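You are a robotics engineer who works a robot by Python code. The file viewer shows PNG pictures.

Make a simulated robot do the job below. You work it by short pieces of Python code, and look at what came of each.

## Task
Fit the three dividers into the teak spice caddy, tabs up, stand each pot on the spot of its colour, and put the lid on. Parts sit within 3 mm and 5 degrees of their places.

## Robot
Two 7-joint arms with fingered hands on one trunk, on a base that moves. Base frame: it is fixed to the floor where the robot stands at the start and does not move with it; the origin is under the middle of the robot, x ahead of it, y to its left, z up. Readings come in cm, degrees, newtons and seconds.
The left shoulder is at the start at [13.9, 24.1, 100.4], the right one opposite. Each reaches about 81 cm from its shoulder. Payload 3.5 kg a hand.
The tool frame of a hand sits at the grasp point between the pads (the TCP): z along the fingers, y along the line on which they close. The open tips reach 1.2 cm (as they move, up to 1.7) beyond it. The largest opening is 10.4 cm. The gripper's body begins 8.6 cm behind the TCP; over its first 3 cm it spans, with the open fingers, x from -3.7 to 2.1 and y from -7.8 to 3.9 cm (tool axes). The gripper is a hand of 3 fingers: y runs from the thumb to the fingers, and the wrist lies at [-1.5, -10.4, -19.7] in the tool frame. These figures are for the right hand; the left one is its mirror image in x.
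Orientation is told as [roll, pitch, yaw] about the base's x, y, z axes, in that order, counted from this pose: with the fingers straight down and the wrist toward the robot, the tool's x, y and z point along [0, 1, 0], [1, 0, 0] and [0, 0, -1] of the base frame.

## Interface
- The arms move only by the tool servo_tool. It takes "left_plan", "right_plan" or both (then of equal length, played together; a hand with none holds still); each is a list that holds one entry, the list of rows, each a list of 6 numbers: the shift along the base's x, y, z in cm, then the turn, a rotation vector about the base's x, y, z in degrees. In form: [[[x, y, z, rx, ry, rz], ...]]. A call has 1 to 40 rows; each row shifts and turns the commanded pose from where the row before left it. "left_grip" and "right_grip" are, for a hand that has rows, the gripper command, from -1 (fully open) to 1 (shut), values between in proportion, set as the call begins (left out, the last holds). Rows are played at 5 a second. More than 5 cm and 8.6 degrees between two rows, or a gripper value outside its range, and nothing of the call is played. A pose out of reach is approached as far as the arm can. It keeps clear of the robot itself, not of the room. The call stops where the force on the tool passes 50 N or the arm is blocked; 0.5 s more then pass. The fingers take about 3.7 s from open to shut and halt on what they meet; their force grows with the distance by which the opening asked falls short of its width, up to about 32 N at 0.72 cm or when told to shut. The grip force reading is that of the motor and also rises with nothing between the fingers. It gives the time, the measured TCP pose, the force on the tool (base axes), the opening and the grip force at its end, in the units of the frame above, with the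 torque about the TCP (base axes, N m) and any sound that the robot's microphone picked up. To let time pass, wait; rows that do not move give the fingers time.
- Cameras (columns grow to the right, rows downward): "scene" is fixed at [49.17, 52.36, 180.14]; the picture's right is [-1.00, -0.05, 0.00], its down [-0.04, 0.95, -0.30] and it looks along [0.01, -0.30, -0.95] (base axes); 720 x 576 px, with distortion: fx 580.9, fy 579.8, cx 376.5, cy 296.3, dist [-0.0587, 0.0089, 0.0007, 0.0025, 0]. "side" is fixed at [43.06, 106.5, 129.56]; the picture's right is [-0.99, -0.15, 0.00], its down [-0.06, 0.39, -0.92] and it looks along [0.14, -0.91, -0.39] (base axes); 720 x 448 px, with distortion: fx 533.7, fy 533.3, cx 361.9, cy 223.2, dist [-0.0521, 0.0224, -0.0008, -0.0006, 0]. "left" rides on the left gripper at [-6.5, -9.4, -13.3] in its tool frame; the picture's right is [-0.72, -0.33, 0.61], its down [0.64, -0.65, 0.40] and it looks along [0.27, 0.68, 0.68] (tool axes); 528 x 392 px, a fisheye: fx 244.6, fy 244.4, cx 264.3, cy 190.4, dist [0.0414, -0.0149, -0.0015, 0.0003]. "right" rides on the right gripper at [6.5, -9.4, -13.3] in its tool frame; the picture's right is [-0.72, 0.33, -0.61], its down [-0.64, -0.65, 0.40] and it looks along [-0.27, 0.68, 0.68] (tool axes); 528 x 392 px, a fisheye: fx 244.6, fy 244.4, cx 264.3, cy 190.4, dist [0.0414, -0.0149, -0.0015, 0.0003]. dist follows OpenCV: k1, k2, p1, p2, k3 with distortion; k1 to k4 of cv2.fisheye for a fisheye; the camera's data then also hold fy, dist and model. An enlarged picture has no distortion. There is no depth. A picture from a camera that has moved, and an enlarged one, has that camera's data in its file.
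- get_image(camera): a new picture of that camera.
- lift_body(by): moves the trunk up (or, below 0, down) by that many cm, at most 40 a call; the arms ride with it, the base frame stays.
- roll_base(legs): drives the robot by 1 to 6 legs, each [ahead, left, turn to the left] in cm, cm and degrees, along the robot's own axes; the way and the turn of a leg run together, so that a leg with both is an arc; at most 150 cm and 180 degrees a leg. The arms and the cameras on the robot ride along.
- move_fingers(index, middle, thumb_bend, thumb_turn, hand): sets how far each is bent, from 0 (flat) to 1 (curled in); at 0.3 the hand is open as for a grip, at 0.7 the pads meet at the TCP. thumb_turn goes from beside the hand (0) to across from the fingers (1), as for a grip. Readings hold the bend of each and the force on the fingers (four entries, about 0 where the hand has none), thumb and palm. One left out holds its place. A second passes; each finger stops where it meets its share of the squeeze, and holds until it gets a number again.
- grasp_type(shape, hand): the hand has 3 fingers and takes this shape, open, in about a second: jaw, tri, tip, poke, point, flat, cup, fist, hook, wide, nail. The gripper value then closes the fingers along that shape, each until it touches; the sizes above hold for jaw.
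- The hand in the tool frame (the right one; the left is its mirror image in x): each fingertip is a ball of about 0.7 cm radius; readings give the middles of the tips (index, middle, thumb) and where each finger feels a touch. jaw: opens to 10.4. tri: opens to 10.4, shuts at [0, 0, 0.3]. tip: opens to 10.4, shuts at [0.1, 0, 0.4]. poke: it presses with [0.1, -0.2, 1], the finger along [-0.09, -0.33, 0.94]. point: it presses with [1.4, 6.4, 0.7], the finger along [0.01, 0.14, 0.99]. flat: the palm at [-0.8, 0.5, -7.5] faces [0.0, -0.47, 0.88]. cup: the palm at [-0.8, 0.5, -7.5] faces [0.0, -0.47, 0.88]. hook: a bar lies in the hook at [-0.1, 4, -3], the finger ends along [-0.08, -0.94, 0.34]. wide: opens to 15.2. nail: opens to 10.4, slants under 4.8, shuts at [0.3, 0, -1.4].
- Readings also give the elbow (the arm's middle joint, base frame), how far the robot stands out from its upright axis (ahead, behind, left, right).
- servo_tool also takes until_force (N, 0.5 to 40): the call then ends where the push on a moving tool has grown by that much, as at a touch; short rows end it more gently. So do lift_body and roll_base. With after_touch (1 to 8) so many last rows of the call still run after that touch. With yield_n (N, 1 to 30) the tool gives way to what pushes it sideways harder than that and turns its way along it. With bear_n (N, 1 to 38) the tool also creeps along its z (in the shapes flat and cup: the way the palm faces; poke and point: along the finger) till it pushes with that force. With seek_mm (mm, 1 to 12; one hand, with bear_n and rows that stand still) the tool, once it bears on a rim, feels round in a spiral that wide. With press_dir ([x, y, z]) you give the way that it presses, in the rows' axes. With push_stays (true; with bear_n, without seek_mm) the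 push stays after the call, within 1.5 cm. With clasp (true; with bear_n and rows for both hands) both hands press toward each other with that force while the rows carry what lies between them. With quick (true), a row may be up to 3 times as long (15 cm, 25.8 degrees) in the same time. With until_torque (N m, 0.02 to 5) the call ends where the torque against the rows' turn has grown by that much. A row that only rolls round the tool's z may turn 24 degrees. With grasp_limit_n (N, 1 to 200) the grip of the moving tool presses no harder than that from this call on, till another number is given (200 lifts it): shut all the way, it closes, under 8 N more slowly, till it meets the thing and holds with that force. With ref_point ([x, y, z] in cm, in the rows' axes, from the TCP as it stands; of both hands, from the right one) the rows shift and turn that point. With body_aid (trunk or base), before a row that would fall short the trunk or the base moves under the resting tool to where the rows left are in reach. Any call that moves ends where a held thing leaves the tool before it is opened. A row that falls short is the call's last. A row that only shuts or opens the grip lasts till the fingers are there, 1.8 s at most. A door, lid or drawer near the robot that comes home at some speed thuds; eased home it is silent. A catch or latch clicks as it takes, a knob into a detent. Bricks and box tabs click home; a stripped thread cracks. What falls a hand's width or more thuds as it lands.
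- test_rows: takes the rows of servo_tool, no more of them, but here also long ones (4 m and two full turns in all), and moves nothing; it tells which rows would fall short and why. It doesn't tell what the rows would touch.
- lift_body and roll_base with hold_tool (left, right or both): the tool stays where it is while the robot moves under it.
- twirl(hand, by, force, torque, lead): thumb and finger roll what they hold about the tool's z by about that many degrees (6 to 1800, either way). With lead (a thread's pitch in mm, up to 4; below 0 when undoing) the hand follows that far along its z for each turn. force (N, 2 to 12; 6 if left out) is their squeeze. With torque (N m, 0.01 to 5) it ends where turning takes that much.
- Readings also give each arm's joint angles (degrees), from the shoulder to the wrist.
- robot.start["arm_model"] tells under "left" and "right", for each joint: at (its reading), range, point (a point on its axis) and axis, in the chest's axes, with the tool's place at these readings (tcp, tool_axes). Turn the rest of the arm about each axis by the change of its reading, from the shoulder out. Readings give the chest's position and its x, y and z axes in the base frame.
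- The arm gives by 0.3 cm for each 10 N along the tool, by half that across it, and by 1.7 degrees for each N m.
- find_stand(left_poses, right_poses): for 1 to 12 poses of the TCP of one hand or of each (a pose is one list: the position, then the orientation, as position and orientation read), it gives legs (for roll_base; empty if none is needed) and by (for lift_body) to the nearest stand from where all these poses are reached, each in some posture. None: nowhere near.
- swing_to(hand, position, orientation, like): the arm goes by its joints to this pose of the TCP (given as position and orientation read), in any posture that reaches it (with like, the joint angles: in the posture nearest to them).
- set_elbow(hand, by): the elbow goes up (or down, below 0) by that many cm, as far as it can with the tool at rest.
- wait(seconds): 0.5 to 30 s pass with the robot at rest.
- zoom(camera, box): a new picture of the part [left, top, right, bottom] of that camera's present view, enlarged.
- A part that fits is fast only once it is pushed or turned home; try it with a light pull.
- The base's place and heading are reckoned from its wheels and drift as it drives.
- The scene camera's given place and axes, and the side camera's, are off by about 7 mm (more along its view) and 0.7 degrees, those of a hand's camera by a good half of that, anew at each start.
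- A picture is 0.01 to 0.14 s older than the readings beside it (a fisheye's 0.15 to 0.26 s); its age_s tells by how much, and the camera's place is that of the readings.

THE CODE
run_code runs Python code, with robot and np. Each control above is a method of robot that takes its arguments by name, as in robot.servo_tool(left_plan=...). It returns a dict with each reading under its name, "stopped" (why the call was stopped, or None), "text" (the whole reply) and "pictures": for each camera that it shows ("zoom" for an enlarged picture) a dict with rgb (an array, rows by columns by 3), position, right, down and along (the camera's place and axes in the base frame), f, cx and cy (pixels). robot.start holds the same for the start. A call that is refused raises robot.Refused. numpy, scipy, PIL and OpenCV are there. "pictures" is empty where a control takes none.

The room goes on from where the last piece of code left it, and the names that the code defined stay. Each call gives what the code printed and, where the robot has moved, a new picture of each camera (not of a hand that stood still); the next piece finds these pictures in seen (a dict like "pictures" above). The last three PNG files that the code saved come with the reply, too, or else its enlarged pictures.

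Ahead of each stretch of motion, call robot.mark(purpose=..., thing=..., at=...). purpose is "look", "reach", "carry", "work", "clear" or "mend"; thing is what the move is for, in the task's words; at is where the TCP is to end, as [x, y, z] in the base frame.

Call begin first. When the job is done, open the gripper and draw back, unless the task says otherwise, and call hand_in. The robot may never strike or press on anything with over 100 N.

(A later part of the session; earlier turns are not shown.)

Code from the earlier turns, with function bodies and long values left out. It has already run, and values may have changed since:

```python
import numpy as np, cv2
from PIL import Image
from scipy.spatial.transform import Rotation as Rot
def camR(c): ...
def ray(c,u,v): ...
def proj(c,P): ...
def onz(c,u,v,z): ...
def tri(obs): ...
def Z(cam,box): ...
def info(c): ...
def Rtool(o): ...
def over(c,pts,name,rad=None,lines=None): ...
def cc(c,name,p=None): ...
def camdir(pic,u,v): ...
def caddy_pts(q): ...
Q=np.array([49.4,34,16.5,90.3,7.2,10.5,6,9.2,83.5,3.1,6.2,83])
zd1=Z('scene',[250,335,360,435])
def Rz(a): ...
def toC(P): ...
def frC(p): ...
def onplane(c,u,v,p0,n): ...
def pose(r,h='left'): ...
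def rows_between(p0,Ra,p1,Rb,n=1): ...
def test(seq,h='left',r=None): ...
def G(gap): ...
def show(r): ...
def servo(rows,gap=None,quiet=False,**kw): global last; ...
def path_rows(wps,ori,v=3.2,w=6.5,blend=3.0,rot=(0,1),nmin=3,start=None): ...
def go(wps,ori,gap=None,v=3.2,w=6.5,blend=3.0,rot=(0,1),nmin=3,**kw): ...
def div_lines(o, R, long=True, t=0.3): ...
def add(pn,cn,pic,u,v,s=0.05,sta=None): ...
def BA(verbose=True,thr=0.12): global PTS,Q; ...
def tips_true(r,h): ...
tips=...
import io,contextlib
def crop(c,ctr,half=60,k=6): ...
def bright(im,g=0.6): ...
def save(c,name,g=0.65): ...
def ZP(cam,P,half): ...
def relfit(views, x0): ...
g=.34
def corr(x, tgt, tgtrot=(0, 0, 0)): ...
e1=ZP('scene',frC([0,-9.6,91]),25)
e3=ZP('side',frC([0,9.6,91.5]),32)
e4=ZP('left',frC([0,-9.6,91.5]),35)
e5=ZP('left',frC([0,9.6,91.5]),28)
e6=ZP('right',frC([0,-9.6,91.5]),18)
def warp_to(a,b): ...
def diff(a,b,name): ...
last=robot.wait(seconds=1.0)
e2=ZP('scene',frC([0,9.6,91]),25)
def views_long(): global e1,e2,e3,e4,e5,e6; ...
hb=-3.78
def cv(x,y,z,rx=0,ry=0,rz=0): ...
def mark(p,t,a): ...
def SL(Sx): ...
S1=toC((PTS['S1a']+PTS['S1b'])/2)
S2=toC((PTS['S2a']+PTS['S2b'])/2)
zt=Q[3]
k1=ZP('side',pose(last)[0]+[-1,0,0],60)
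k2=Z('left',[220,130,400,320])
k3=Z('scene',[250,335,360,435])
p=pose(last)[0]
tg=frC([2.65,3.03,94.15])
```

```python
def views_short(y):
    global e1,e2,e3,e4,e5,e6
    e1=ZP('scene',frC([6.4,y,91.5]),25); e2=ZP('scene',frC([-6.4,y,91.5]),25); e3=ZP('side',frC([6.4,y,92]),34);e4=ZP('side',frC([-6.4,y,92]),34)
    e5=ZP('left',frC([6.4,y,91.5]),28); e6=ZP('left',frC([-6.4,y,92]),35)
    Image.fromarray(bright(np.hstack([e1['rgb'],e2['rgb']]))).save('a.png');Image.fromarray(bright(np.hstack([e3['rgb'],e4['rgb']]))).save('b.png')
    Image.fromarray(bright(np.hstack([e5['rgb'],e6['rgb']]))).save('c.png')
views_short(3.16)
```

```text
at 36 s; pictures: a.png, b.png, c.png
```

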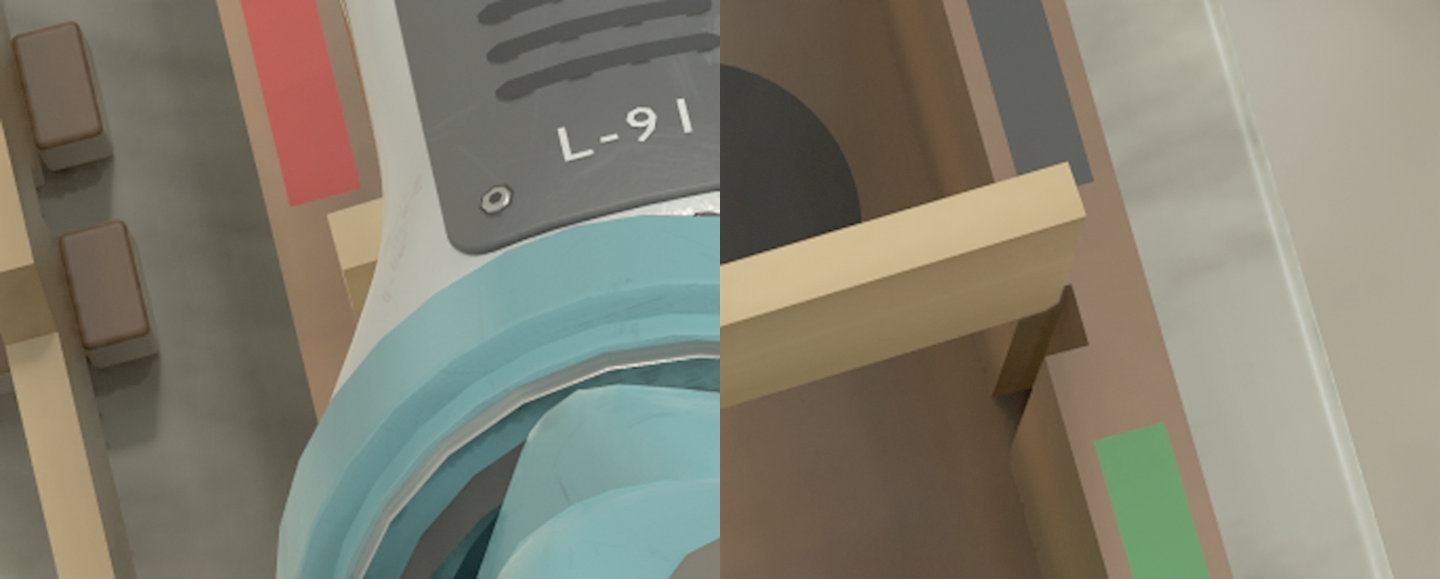

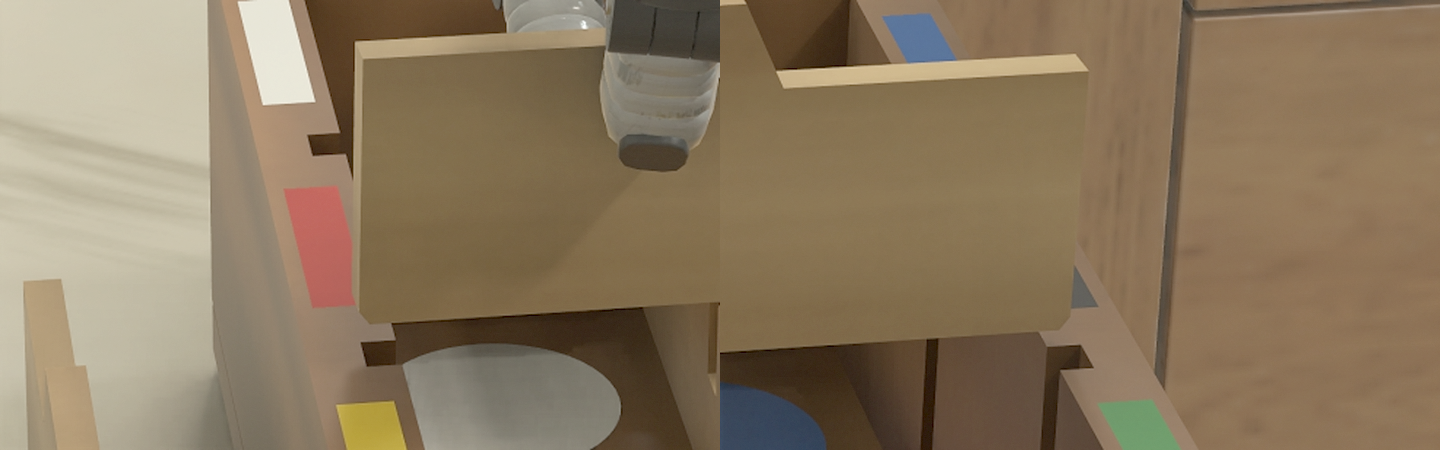

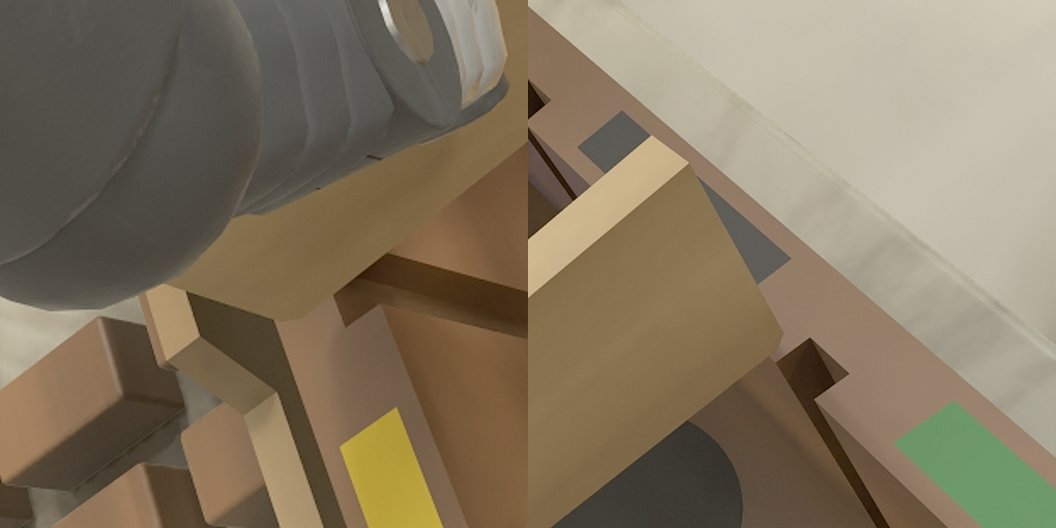

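```python
def uv(a,b,u,v): k=b['f']/a['f']; return (b['cx']+k*(u-a['cx']),b['cy']+k*(v-a['cy']))
W=6.48;w=6.42;Y=3.16
x=relfit([
(e1,'scene',[((W,Y-g,zt),)+uv(zd1,e1,552,315),((W,Y+g,zt),)+uv(zd1,e1,558,339)],[((w,-.3,0),327,214),((w,.3,0),341,269)]),
(e2,'scene',[((-W,Y-g,zt),350,285),((-W,Y+g,zt),369,345)],[((-w,-.3,0),348,161),((-w,.3,0),366,215),((-w,.3,hb),344,296)]),
(e3,'side',[((W,Y-g,zt),360,342),((W,Y+g,zt),367,367)],[((w,-.3,0),355,41.5),((w,.3,0),361,59),((w,.3,hb),359,311)]),
(e4,'side',[((-W,Y-g,zt),360,344),((-W,Y+g,zt),373,368)],[((-w,-.3,0),356,54),((-w,.3,0),368.5,71.5),((-w,.3,hb),351,316)]),
(e5,'left',[((W,Y+g,zt),345,328)],[((w,.3,hb),284,321),((w-.2,.3,hb-.2),308,315)]),
(e6,'left',[((-W,Y-g,zt),282,338),((-W,Y+g,zt),322,373)],[((-w,-.3,0),124,134),((-w,.3,0),162,164),((-w,.3,hb),256,334)]),
],[0,3,94.5,0,0,0])
```

```text
scene ref shift [-0.01 -0.03  0.  ]
scene ref shift [-0.  0.  0.]
side ref shift [-0.   -0.01  0.01]
side ref shift [ 0.02  0.   -0.01]
left ref shift [-0.14 -0.15 -0.05]
left ref shift [ 0.03 -0.17  0.09]
pose [0.113, 2.772, 94.558, 2.594, -1.136, 2.435] res [0.03 0.04 0.06 0.06 0.07 0.   0.02 0.03 0.06 0.06 0.08 0.03 0.03 0.15 0.12 0.07]
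at 36 s; pictures: none, as the robot has not moved
```

```python
for w,hb in [(6.42,-3.78),(6.40,-3.7),(6.42,-3.7)]:
  V=[
(e1,'scene',[((W,Y-g,zt),)+uv(zd1,e1,552,315),((W,Y+g,zt),)+uv(zd1,e1,558,339)],[((w,-.3,0),327,214),((w,.3,0),341,269)]),
(e2,'scene',[((-W,Y-g,zt),350,285),((-W,Y+g,zt),369,345)],[((-w,-.3,0),348,161),((-w,.3,0),366,215),((-w,.3,hb),344,296)]),
(e3,'side',[((W,Y-g,zt),360,342),((W,Y+g,zt),367,367)],[((w,-.3,0),355,41.5),((w,.3,0),361,59),((w,.3,hb),359,311)]),
(e4,'side',[((-W,Y-g,zt),360,344),((-W,Y+g,zt),373,368)],[((-w,-.3,0),356,54),((-w,.3,0),368.5,71.5),((-w,.3,hb),351,316)]),
(e6,'left',[((-W,Y-g,zt),282,338),((-W,Y+g,zt),322,373)],[((-w,-.3,0),124,134),((-w,.3,0),162,164),((-w,.3,hb),256,334)]),
(e5,'left',[((W,Y+g,zt),345,328)],[((w,.3,hb),284,321),((w-.2,.3,hb-.2),308,315)])]
  for n in (4,5,6):
    with contextlib.redirect_stdout(io.StringIO()) as f: x=relfit(V[:n],[0,3,94.5,0,0,0])
    print(w,hb,n,f.getvalue().splitlines()[-1])
e7=ZP('right',frC([0,3.16,92]),30);save(e7,'a.png');print(e7['f'])
```

```text
6.42 -3.78 4 pose [0.113, 2.804, 94.535, 2.673, -1.194, 2.206] res [0.02 0.03 0.01 0.01 0.06 0.02 0.02 0.01 0.01 0.01 0.03]
6.42 -3.78 5 pose [0.111, 2.772, 94.554, 2.928, -1.112, 2.519] res [0.02 0.04 0.07 0.07 0.06 0.01 0.02 0.01 0.06 0.07 0.08 0.15 0.11 0.08]
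6.42 -3.78 6 pose [0.113, 2.772, 94.558, 2.594, -1.136, 2.435] res [0.03 0.04 0.06 0.06 0.07 0.   0.02 0.03 0.06 0.06 0.08 0.15 0.12 0.07 0.03 0.03]
6.4 -3.7 4 pose [0.115, 2.799, 94.514, 3.347, -1.154, 2.198] res [0.04 0.05 0.02 0.02 0.08 0.04 0.05 0.05 0.04 0.02 0.07]
6.4 -3.7 5 pose [0.109, 2.766, 94.534, 3.61, -1.062, 2.509] res [0.04 0.06 0.07 0.07 0.05 0.04 0.05 0.07 0.06 0.06 0.12 0.16 0.12 0.08]
6.4 -3.7 6 pose [0.11, 2.764, 94.536, 3.247, -1.069, 2.413] res [0.05 0.06 0.06 0.06 0.06 0.03 0.04 0.07 0.05 0.06 0.13 0.16 0.13 0.07 0.02 0.03]
6.42 -3.7 4 pose [0.113, 2.796, 94.511, 3.437, -1.241, 2.283] res [0.02 0.03 0.01 0.01 0.07 0.03 0.03 0.05 0.03 0.01 0.06]
6.42 -3.7 5 pose [0.112, 2.764, 94.53, 3.7, -1.158, 2.601] res [0.02 0.04 0.08 0.08 0.05 0.03 0.03 0.05 0.04 0.05 0.11 0.16 0.12 0.09]
6.42 -3.7 6 pose [0.111, 2.758, 94.525, 3.212, -1.105, 2.449] res [0.03 0.04 0.07 0.07 0.05 0.03 0.03 0.06 0.04 0.05 0.12 0.16 0.12 0.07 0.03 0.02]
1104.9
at 36 s; pictures: a.png
```

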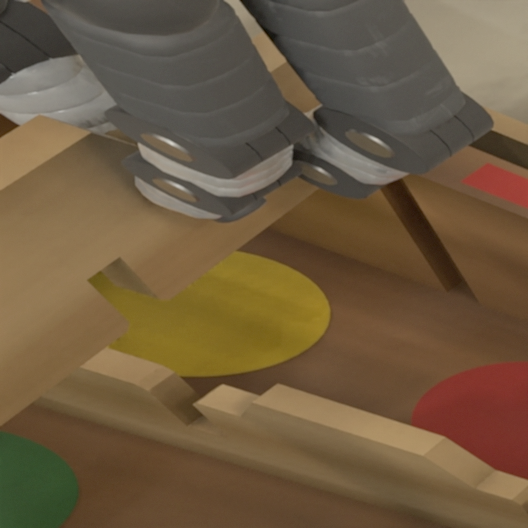

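```python
w,hb=6.42,-3.78
last=robot.wait(seconds=0.5);show(last);views_short(3.16)
```

```text
t 36.2 stopped: None
  position [50.67, 37.21, 94.23]
  orientation [-0.1, 0.1, -73.5]
  wrist_force [0.5, -0.1, 0.0]
  wrist_torque [-0.01, 0.01, -0.01]
  finger_gap 0.12
  finger_force 15.8
  fingertips [[-0.51, 0.64, 0.35], [1.23, 0.64, 0.42], [-0.07, -0.99, 0.18]]
  finger forces [10.5, 3.9, 0.0, 0.0, 14.3, 0.0]
  joint angles [-13.0, 109.0, 43.3, 91.7, 137.9, -79.1, -59.4]
  elbow [21.83, 51.93, 109.11]
 + left_mean force [0.12, 0.07, -0.04]
 + left_touch [[-0.52, 0.25, 0.34], [1.09, 0.17, 0.47], [-0.01, -0.38, 0.25]]
 + right_mean force [-0.13, 0.4, -0.43]
at 36 s; pictures: scene, side, a.png, b.png, c.png
```

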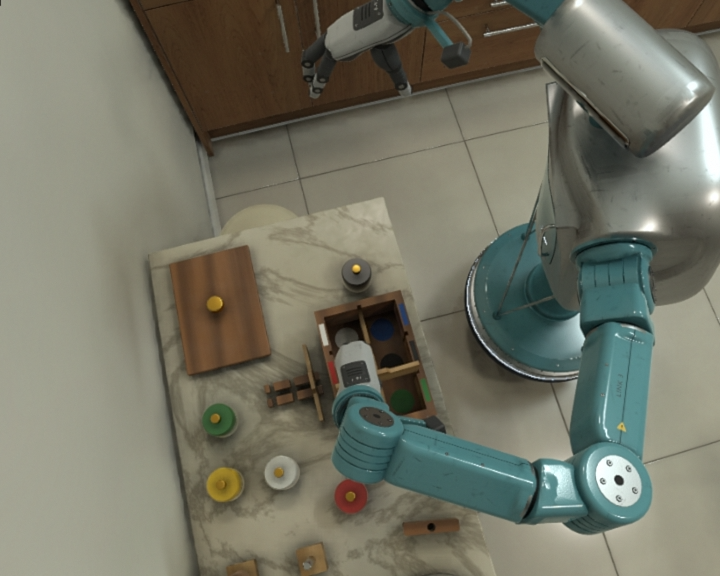

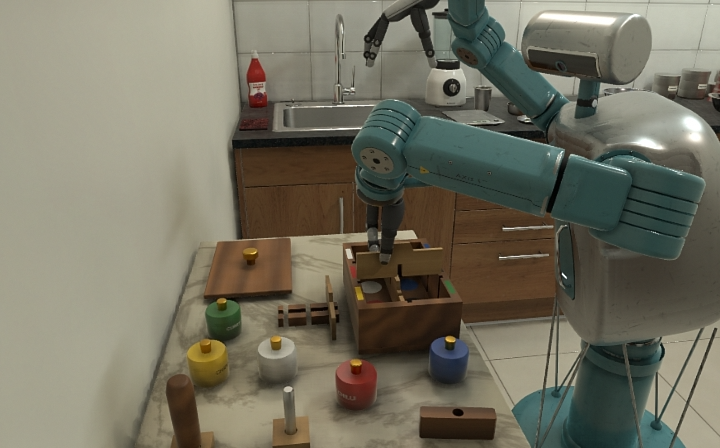

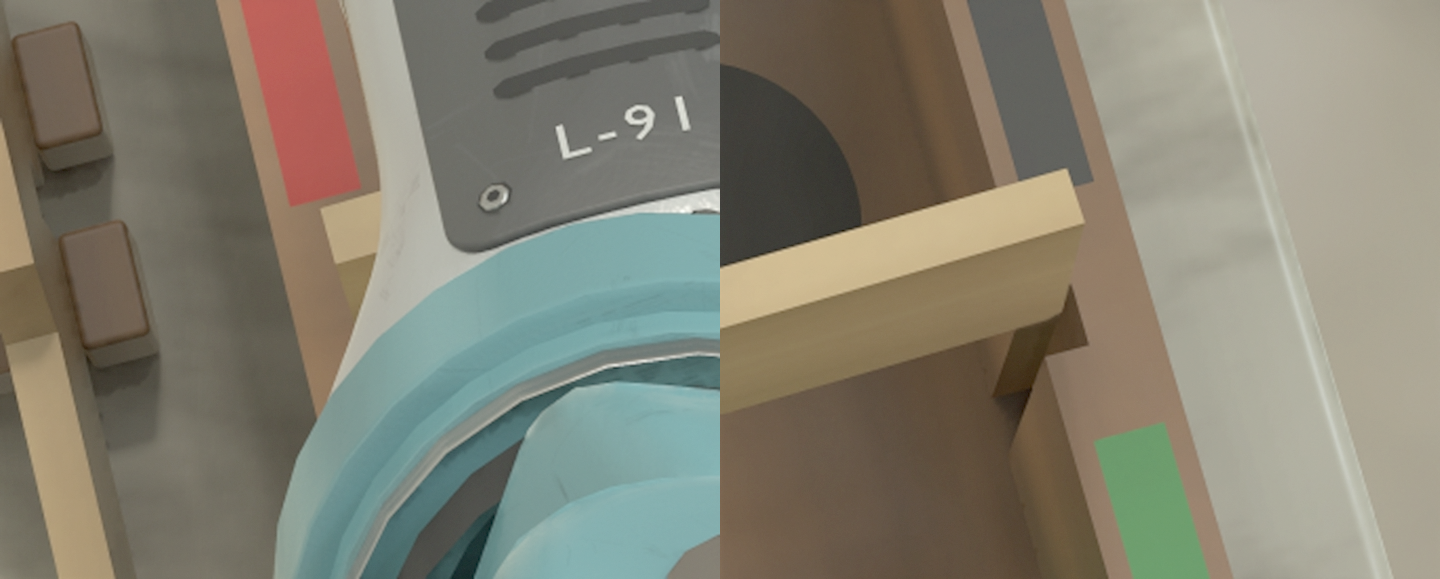

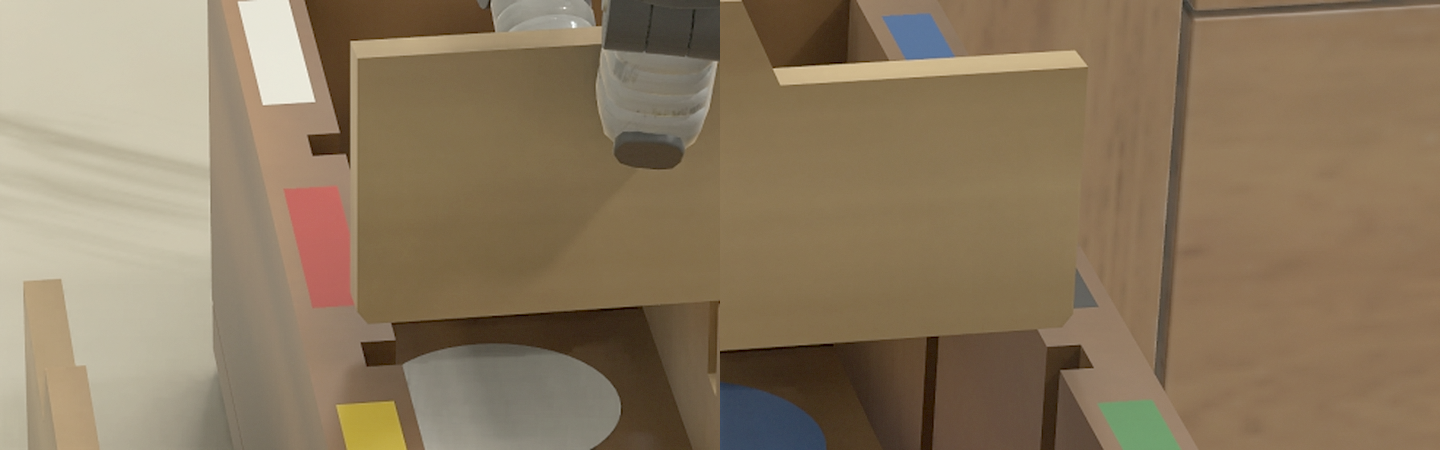

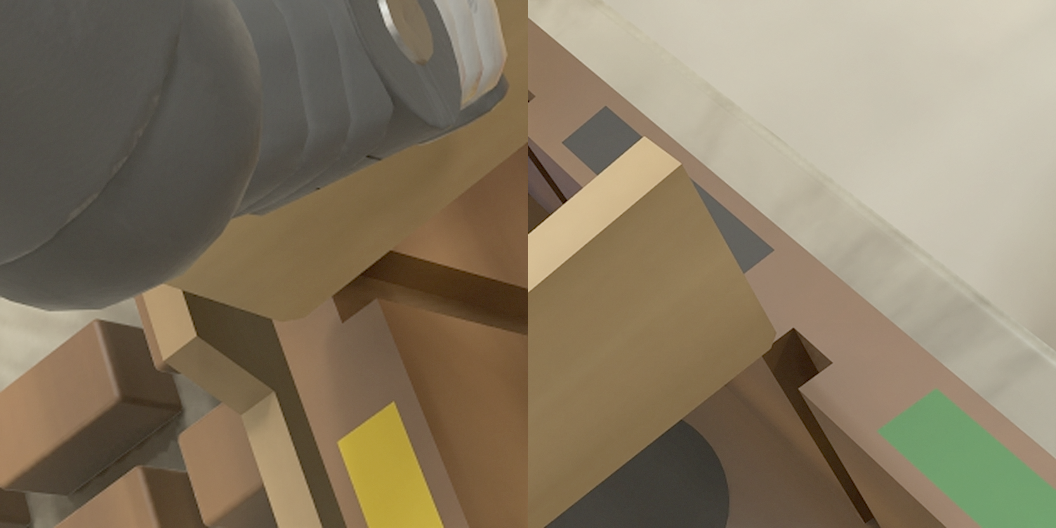

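```python
RF1=[((W,Y-g,zt),)+uv(zd1,e1,552,315),((W,Y+g,zt),)+uv(zd1,e1,558,339)]
RF2=[((-W,Y-g,zt),350,285),((-W,Y+g,zt),369,345)];RF3=[((W,Y-g,zt),360,342),((W,Y+g,zt),367,367)];RF4=[((-W,Y-g,zt),360,344),((-W,Y+g,zt),373,368)]
V=[
(e1,'scene',RF1,[((w,-.3,0),320.5,209),((w,.3,0),335,264)]),
(e2,'scene',RF2,[((-w,-.3,0),347,168),((-w,.3,0),365,222)]),
(e3,'side',RF3,[((w,-.3,0),350.5,40.5),((w,.3,0),357,58),((w,.3,hb),357,311)]),
(e4,'side',RF4,[((-w,-.3,0),355,50),((-w,.3,0),367.5,67),((-w,.3,hb),353,312)]),
(e6,'left',[((-W,Y-g,zt),266,328),((-W,Y+g,zt),305,362)],[((-w,-.3,0),116,136),((-w,.3,0),153,165),((-w,.3,hb),248,333)]),
(e5,'left',[((W,Y+g,zt),342,324)],[((w,.3,hb),284,321),((w-.2,.3,hb-.2),308,316)])]
x4=relfit(V[:4],[0,3,94.5,0,0,0]);x=relfit(V,[0,3,94.5,0,0,0])
d=corr(x,[0,Y,94.15]);print(d)
```

```text
scene ref shift [-0.01 -0.03  0.  ]
scene ref shift [-0.  0.  0.]
side ref shift [-0.   -0.01  0.01]
side ref shift [ 0.02  0.   -0.01]
pose [0.169, 2.821, 94.595, 4.021, -0.695, 1.531] res [0.01 0.02 0.01 0.   0.01 0.   0.01 0.01 0.02 0.01]
scene ref shift [-0.01 -0.03  0.  ]
scene ref shift [-0.  0.  0.]
side ref shift [-0.   -0.01  0.01]
side ref shift [ 0.02  0.   -0.01]
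left ref shift [-0.02 -0.02  0.01]
left ref shift [-0.17 -0.12 -0.09]
pose [0.163, 2.809, 94.59, 3.504, -0.673, 1.671] res [0.02 0.02 0.02 0.02 0.02 0.01 0.01 0.02 0.02 0.02 0.05 0.04 0.05 0.02 0.02]
[-0.23  0.2  -0.47 -3.55 -0.36 -1.67]
at 36 s; pictures: none, as the robot has not moved
```

```python
Z2=[[0]*6]*2
d=corr((x+x4)/2,[0,Y,94.17])
servo([d/3]*3+Z2);views_short(3.16)
```

```text
t 37.3 stopped: None
  position [50.38, 37.56, 93.76]
  orientation [-0.8, -3.3, -74.6]
  wrist_force [-0.1, 0.0, 0.0]
  wrist_torque [-0.02, 0.02, 0.03]
  finger_gap 0.13
  finger_force 15.6
  fingertips [[-0.51, 0.64, 0.35], [1.23, 0.64, 0.42], [-0.07, -0.99, 0.18]]
  finger forces [10.2, 4.2, 0.0, 0.0, 14.5, 0.1]
  joint angles [-14.2, 107.1, 43.6, 90.6, 140.4, -79.6, -62.6]
  elbow [21.68, 52.28, 107.79]
 + left_mean force [-0.08, 0.02, 0.37]
 + left_touch [[-0.47, 0.11, 0.39], [1.15, 0.24, 0.33], [0.07, -0.42, 0.28]]
 + right_mean force [-0.12, -0.08, -0.02]
 + left joints allow a turn about the tool's z of [110.0, -230.0]
at 37 s; pictures: scene, left, side, a.png, b.png, c.png
```

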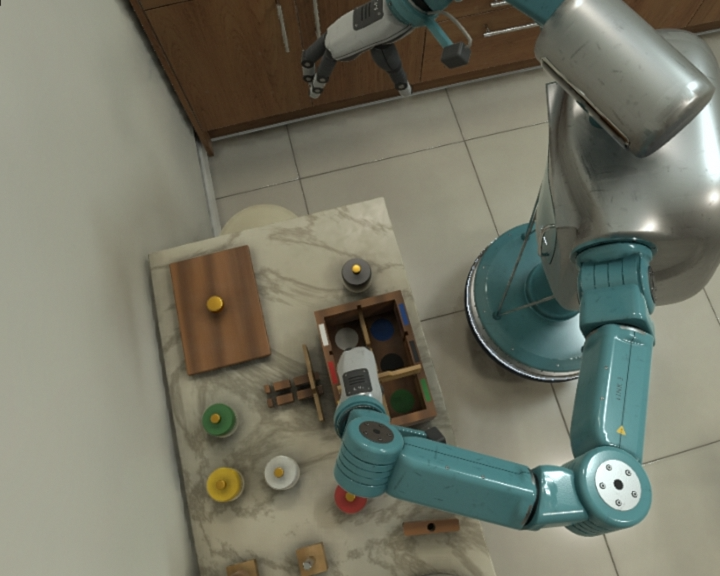

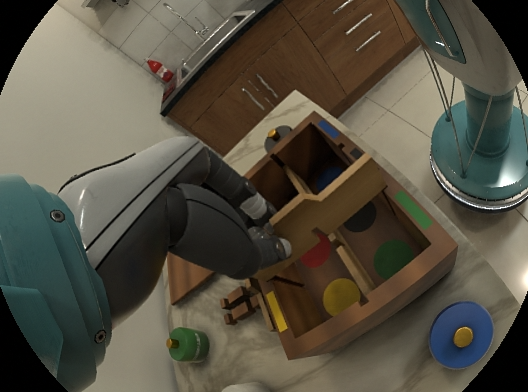

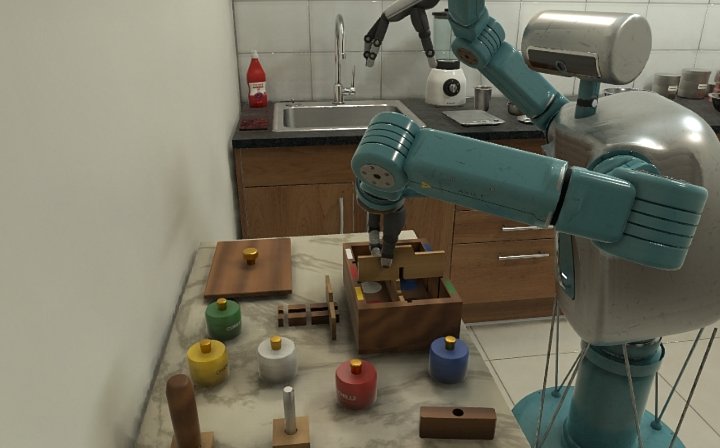

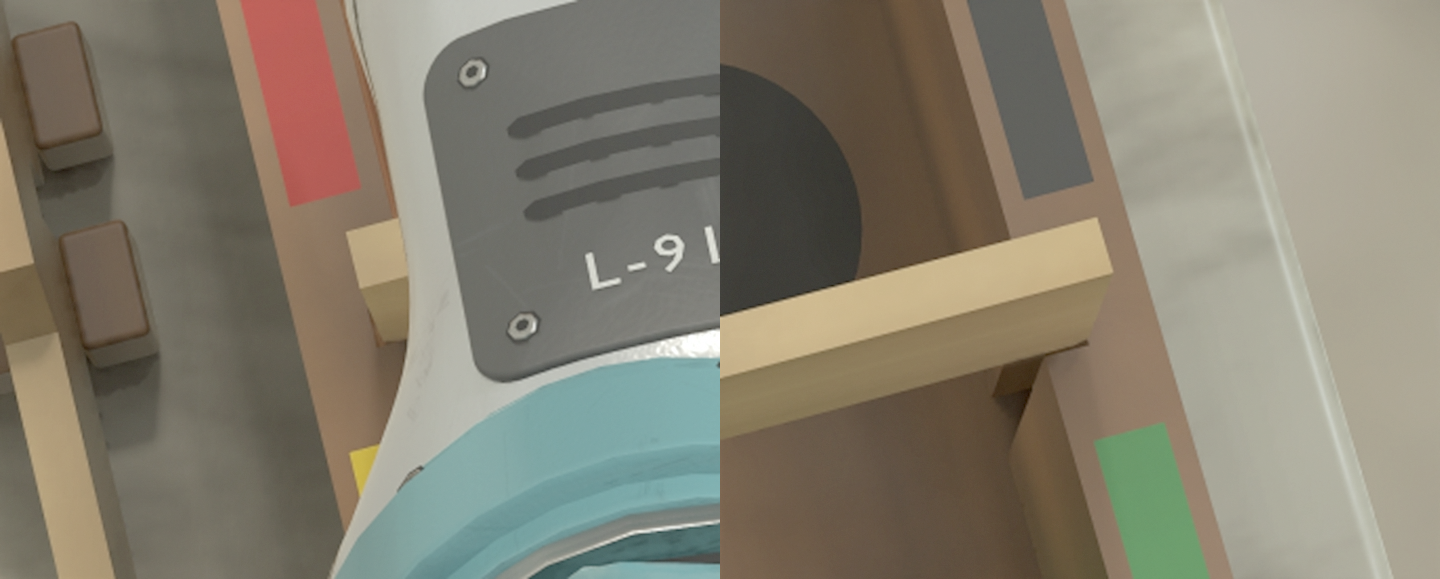

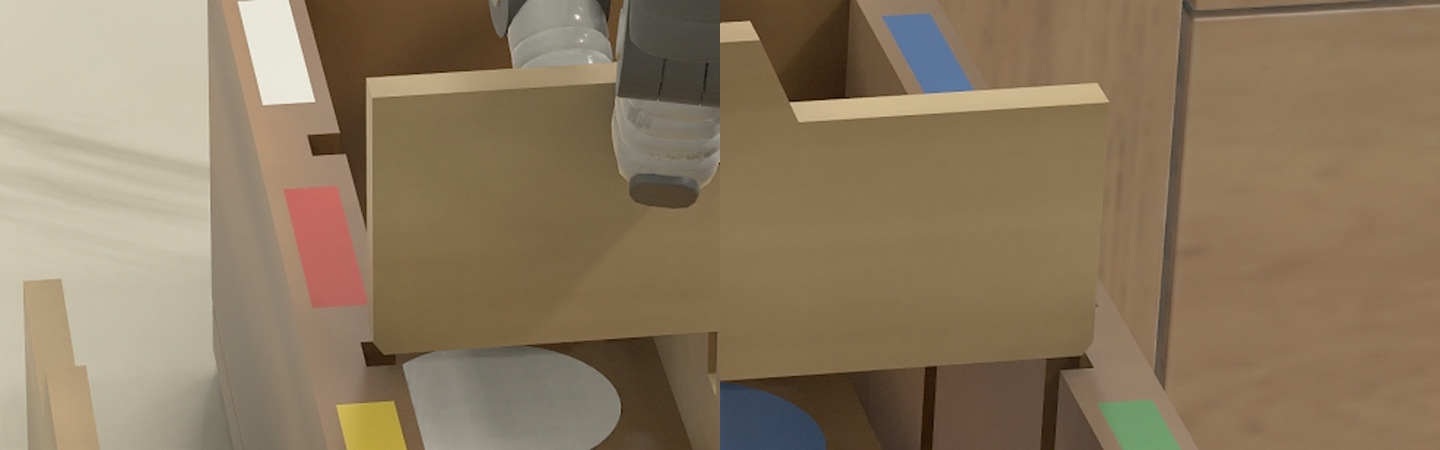

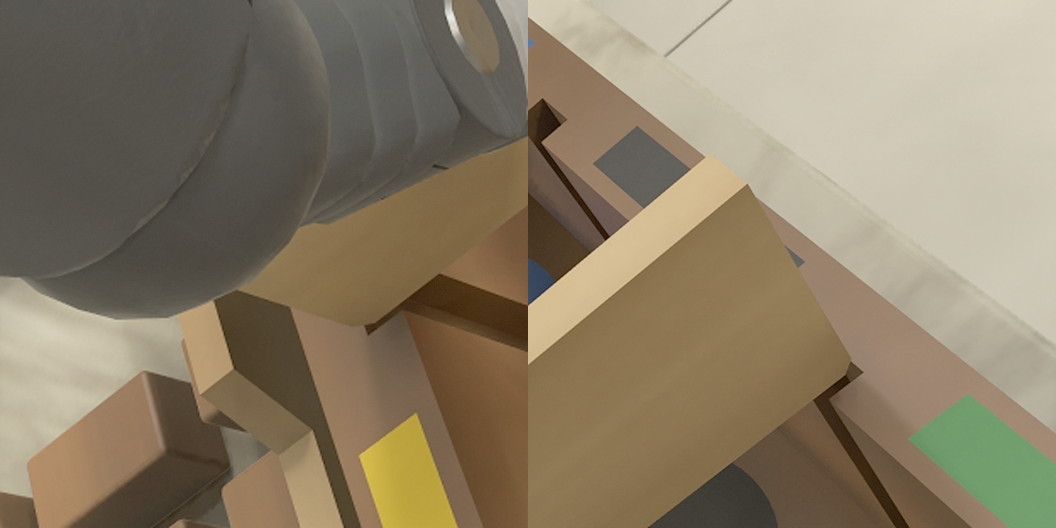

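```python
V=[
(e1,'scene',RF1,[((w,-.3,0),346,232),((w,.3,0),360,287)]),
(e2,'scene',RF2,[((-w,-.3,0),377,217),((-w,.3,0),393,272)]),
(e3,'side',RF3,[((w,-.3,0),366.5,78),((w,.3,0),373,96),((w,.3,hb),372,343)]),
(e4,'side',RF4,[((-w,-.3,0),377,83),((-w,.3,0),388.5,101),((-w,.3,hb),372,343)]),
(e6,'left',[((-W,Y+g,zt),336,372)],[((-w,-.3,0),181,154),((-w,.3,0),220,185),((-w,.3,hb),323,358)]),
(e5,'left',[((W,Y+g,zt),368,336)],[((w,.3,hb),352,326),((w-.2,.3,hb-.2),376,323)])]
x4=relfit(V[:4],[0,3,94.5,0,0,0]);x=relfit(V,[0,3,94.5,0,0,0])
def ends(x,l=6.2):
    R=Rot.from_rotvec(np.radians(x[3:])).as_matrix(); print('bottom ends',x[:3]+R@[l,0,-3.98],x[:3]+R@[-l,0,-3.98])
ends(x4);ends(x)
```

```text
scene ref shift [-0.01 -0.03  0.  ]
scene ref shift [-0.  0.  0.]
side ref shift [-0.   -0.01  0.01]
side ref shift [ 0.02  0.   -0.01]
pose [-0.012, 3.193, 94.212, 1.36, 0.041, 0.167] res [0.01 0.01 0.   0.   0.01 0.02 0.01 0.01 0.01 0.02]
scene ref shift [-0.01 -0.03  0.  ]
scene ref shift [-0.  0.  0.]
side ref shift [-0.   -0.01  0.01]
side ref shift [ 0.02  0.   -0.01]
left ref shift [ 0.1  -0.1   0.06]
left ref shift [-0.05 -0.15  0.02]
pose [-0.017, 3.189, 94.203, 0.673, 0.08, 0.154] res [0.02 0.01 0.   0.   0.   0.02 0.02 0.01 0.01 0.02 0.02 0.02 0.01 0.03 0.01]
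bottom ends [ 6.18  3.31 90.23] [-6.22  3.27 90.24]
bottom ends [ 6.18  3.25 90.22] [-6.22  3.22 90.23]
at 37 s; pictures: none, as the robot has not moved
```

```python
mark('work','short divider',[50.4,37.5,86.8])
servo([cv(0.005,-0.025,-0.04,-0.2,0,0)]*2+[cv(0,0,-0.12)]*6,until_force=3)
views_short(3.16)
```

```text
t 39.2 stopped: None
  position [50.41, 37.58, 92.97]
  orientation [-0.9, -3.8, -74.6]
  wrist_force [0.7, 1.2, -0.7]
  wrist_torque [-0.01, 0.01, -0.01]
  finger_gap 0.24
  finger_force 15.6
  fingertips [[-0.51, 0.64, 0.35], [1.23, 0.64, 0.42], [0.11, -0.91, 0.11]]
  finger forces [10.5, 4.3, 0.1, 0.0, 14.8, 0.0]
  joint angles [-14.9, 106.5, 43.2, 90.9, 140.4, -78.8, -63.4]
  elbow [21.56, 52.4, 107.82]
 + left_touch [[-0.48, 0.18, 0.3], [1.25, 0.27, 0.49], [0.01, -0.32, 0.13]]
 + left joints allow a turn about the tool's z of [110.0, -230.0]
at 39 s; pictures: scene, left, side, a.png, b.png, c.png
```

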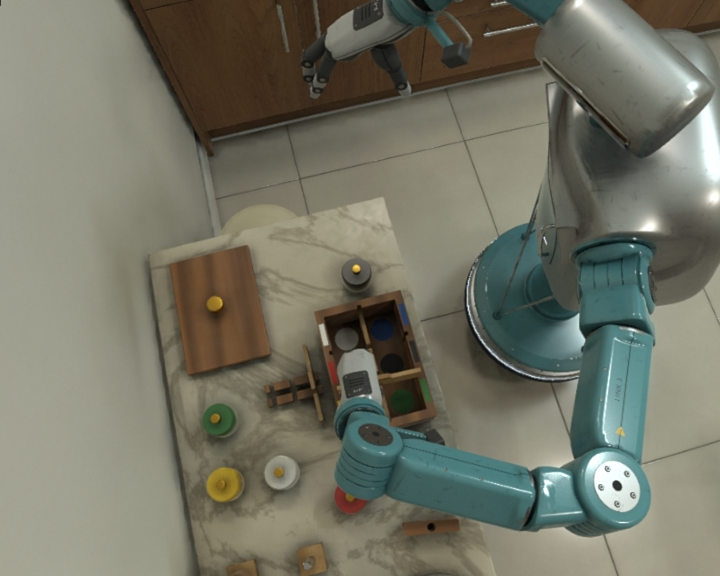

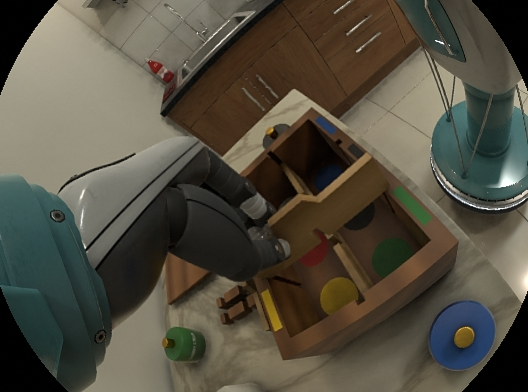

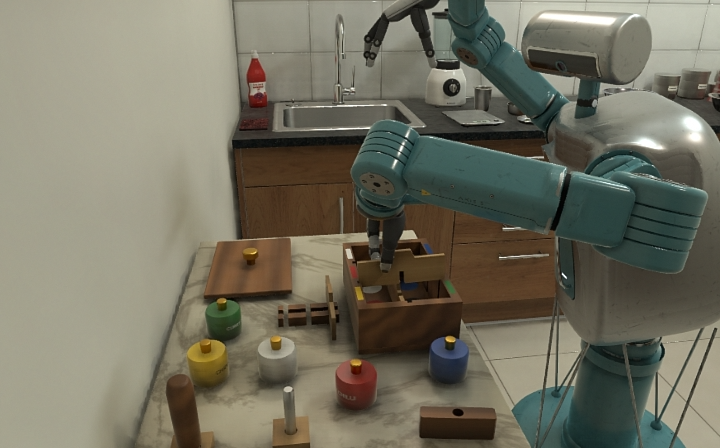

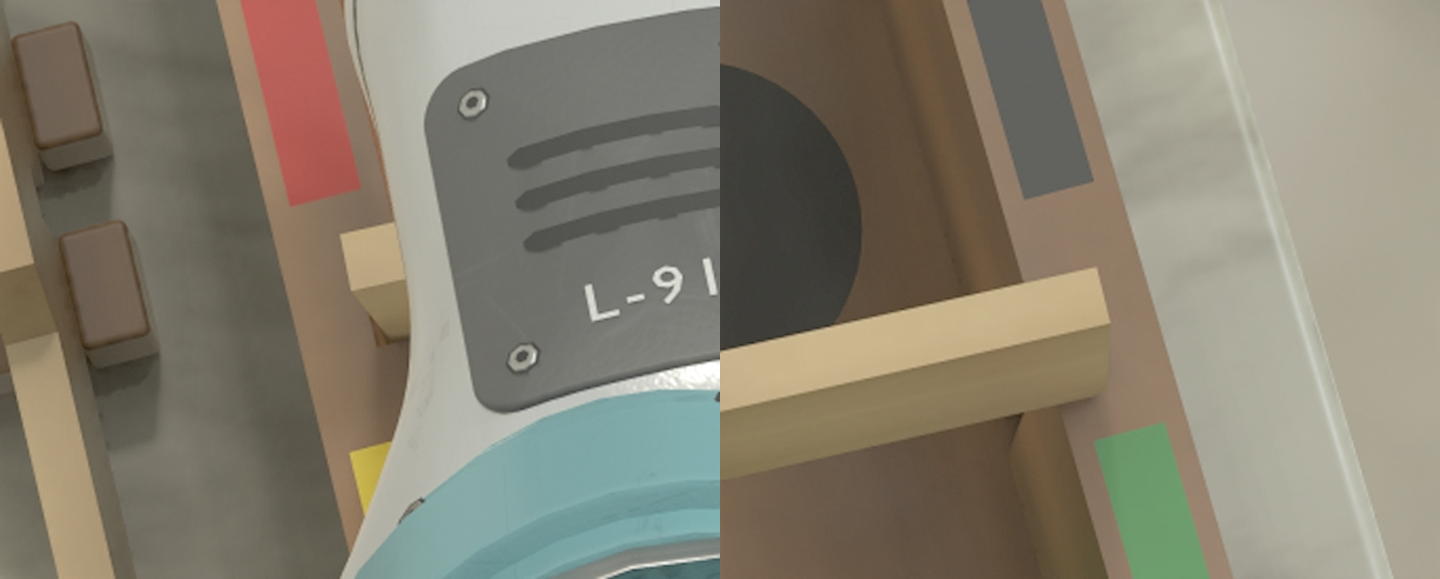

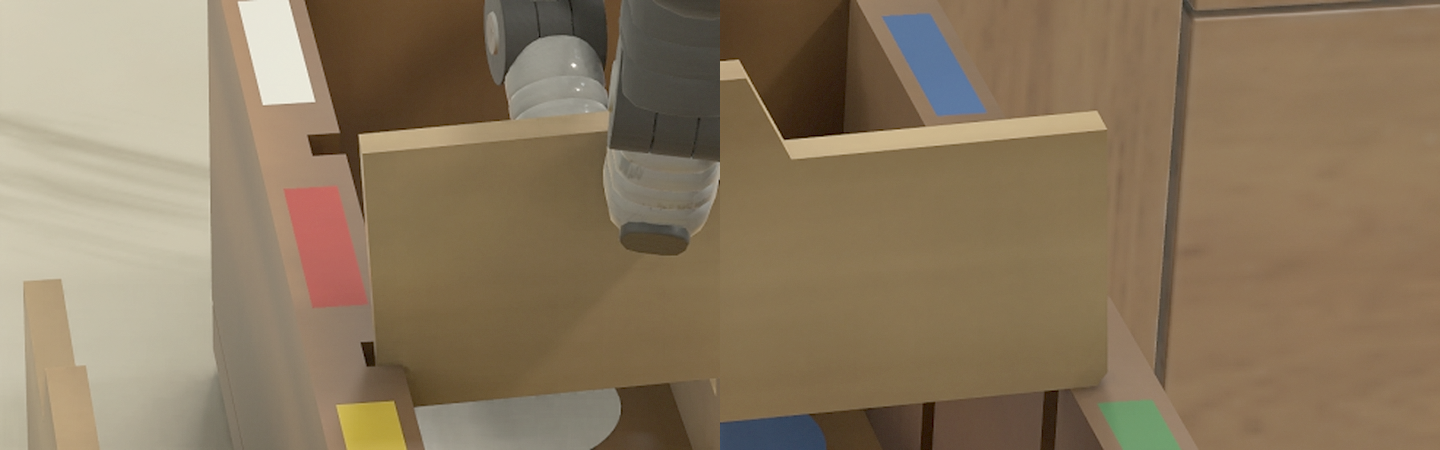

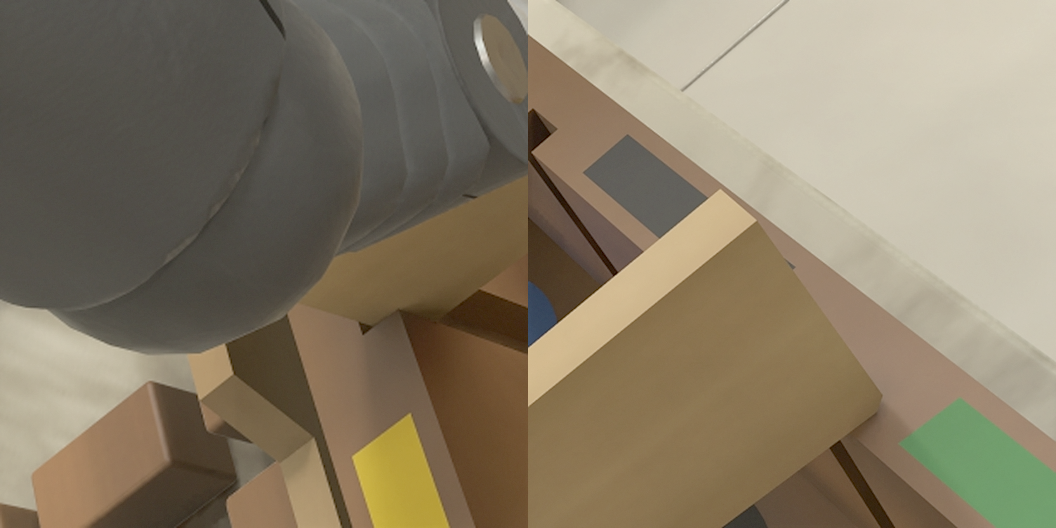

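```python
V=[
(e1,'scene',RF1,[((w,-.3,0),340,235),((w,.3,0),352,290)]),
(e2,'scene',RF2,[((-w,-.3,0),376,267),((-w,.3,0),390,323)]),
(e3,'side',RF3,[((w,-.3,0),359,134),((w,.3,0),364,153)]),
(e4,'side',RF4,[((-w,-.3,0),376,111),((-w,.3,0),386,129),((-w,.3,hb),387,372)]),
(e6,'left',[((-W,Y+g,zt),328,376)],[((-w,-.3,0),191,188),((-w,.3,0),229,220),((-w,.3,hb),355,396)])]
x4=relfit(V[:4],[0,3,94.5,0,0,0]);x=relfit(V,[0,3,94.5,0,0,0]);ends(x4);ends(x)
print(last['text'])
```

```text
scene ref shift [-0.01 -0.03  0.  ]
scene ref shift [-0.  0.  0.]
side ref shift [-0.   -0.01  0.01]
side ref shift [ 0.02  0.   -0.01]
pose [0.106, 3.359, 93.65, 2.375, 3.33, -2.657] res [0.02 0.01 0.01 0.01 0.01 0.03 0.01 0.   0.  ]
scene ref shift [-0.01 -0.03  0.  ]
scene ref shift [-0.  0.  0.]
side ref shift [-0.   -0.01  0.01]
side ref shift [ 0.02  0.   -0.01]
left ref shift [ 0.04 -0.03  0.02]
pose [0.106, 3.359, 93.651, 1.948, 3.275, -2.608] res [0.02 0.01 0.01 0.01 0.01 0.03 0.01 0.01 0.01 0.02 0.02 0.04]
bottom ends [ 6.06  3.25 89.31] [-6.3   3.81 90.05]
bottom ends [ 6.06  3.22 89.32] [-6.3   3.77 90.04]
time_s: 39.2
left_position: [50.41, 37.58, 92.97]
left_orientation: [-0.9, -3.8, -74.6]
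left_wrist_force: [0.7, 1.2, -0.7]
left_wrist_torque: [-0.01, 0.01, -0.01]
left_finger_gap: 0.24
left_finger_force: 15.6
left_shape: jaw
left_bend: [0.7, 0.7, 0.67, 1.0]
left_finger forces: [10.5, 4.3, 0.1, 0.0, 14.8, 0.0]
left_fingertips: [[-0.51, 0.64, 0.35], [1.23, 0.64, 0.42], [0.11, -0.91, 0.11]]
left_touch: [[-0.48, 0.18, 0.3], [1.25, 0.27, 0.49], [0.01, -0.32, 0.13]]
left_joint angles: [-14.9, 106.5, 43.2, 90.9, 140.4, -78.8, -63.4]
left_elbow: [21.56, 52.4, 107.82]
right_position: [51.84, 3.42, 117.41]
right_orientation: [0.1, 0.0, 0.0]
right_wrist_force: [0.0, 0.2, -0.2]
right_wrist_torque: [0.0, -0.02, -0.01]
right_finger_gap: 10.37
right_finger_force: 0.0
right_shape: jaw
right_bend: [0.3, 0.3, 0.3, 0.97]
right_finger forces: [0.0, 0.0, 0.0, 0.1, 0.0, 0.0]
right_fingertips: [[0.64, 5.85, 0.28], [-1.09, 5.88, 0.4], [-0.03, -5.91, 0.2]]
right_joint angles: [146.9, -3.8, -61.5, 62.1, 76.1, -115.2, 62.9]
right_elbow: [37.09, -19.36, 119.57]
left joints allow a turn about the tool's z of: [110.0, -230.0]
trunk travel left (down, up): [-10.4, 65.0]
robot x, y, heading: [-0.08, 0.14, 0.0]
stands out: [59.4, 24.0, 58.7, 30.0]
chest position: [12.11, -0.01, 101.05]
chest axes: [[0.9425, 0.0, -0.3343], [0.0, 1.0, 0.0], [0.3343, 0.0, 0.9425]]
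at 39 s; pictures: none, as the robot has not moved
```

```python
mark('mend','short divider',[50.45,37.35,92.95])
servo([cv(0,-0.035,0,0,0,0.42)]*7+Z2)
views_short(3.16)
```

```text
t 41.1 stopped: None
  position [50.52, 37.3, 92.93]
  orientation [-0.8, -3.8, -72.1]
  wrist_force [-0.2, 1.5, -0.4]
  wrist_torque [0.03, 0.03, 0.03]
  finger_gap 0.08
  finger_force 16.0
  fingertips [[-0.51, 0.64, 0.35], [1.07, 0.65, 0.36], [0.12, -0.93, 0.33]]
  finger forces [9.9, 4.4, 0.0, 0.0, 15.3, 0.1]
  joint angles [-13.7, 105.5, 42.8, 92.8, 138.8, -77.1, -60.2]
  elbow [21.2, 52.65, 107.36]
 + left_mean force [0.23, 1.04, 0.52]
 + left_touch [[-0.56, -0.03, 0.26], [1.14, 0.17, 0.36], [0.08, -0.45, 0.27]]
 + right_mean force [0.11, -0.26, -0.09]
 + left joints allow a turn about the tool's z of [110.0, -220.0]
at 41 s; pictures: scene, side, a.png, b.png, c.png
```

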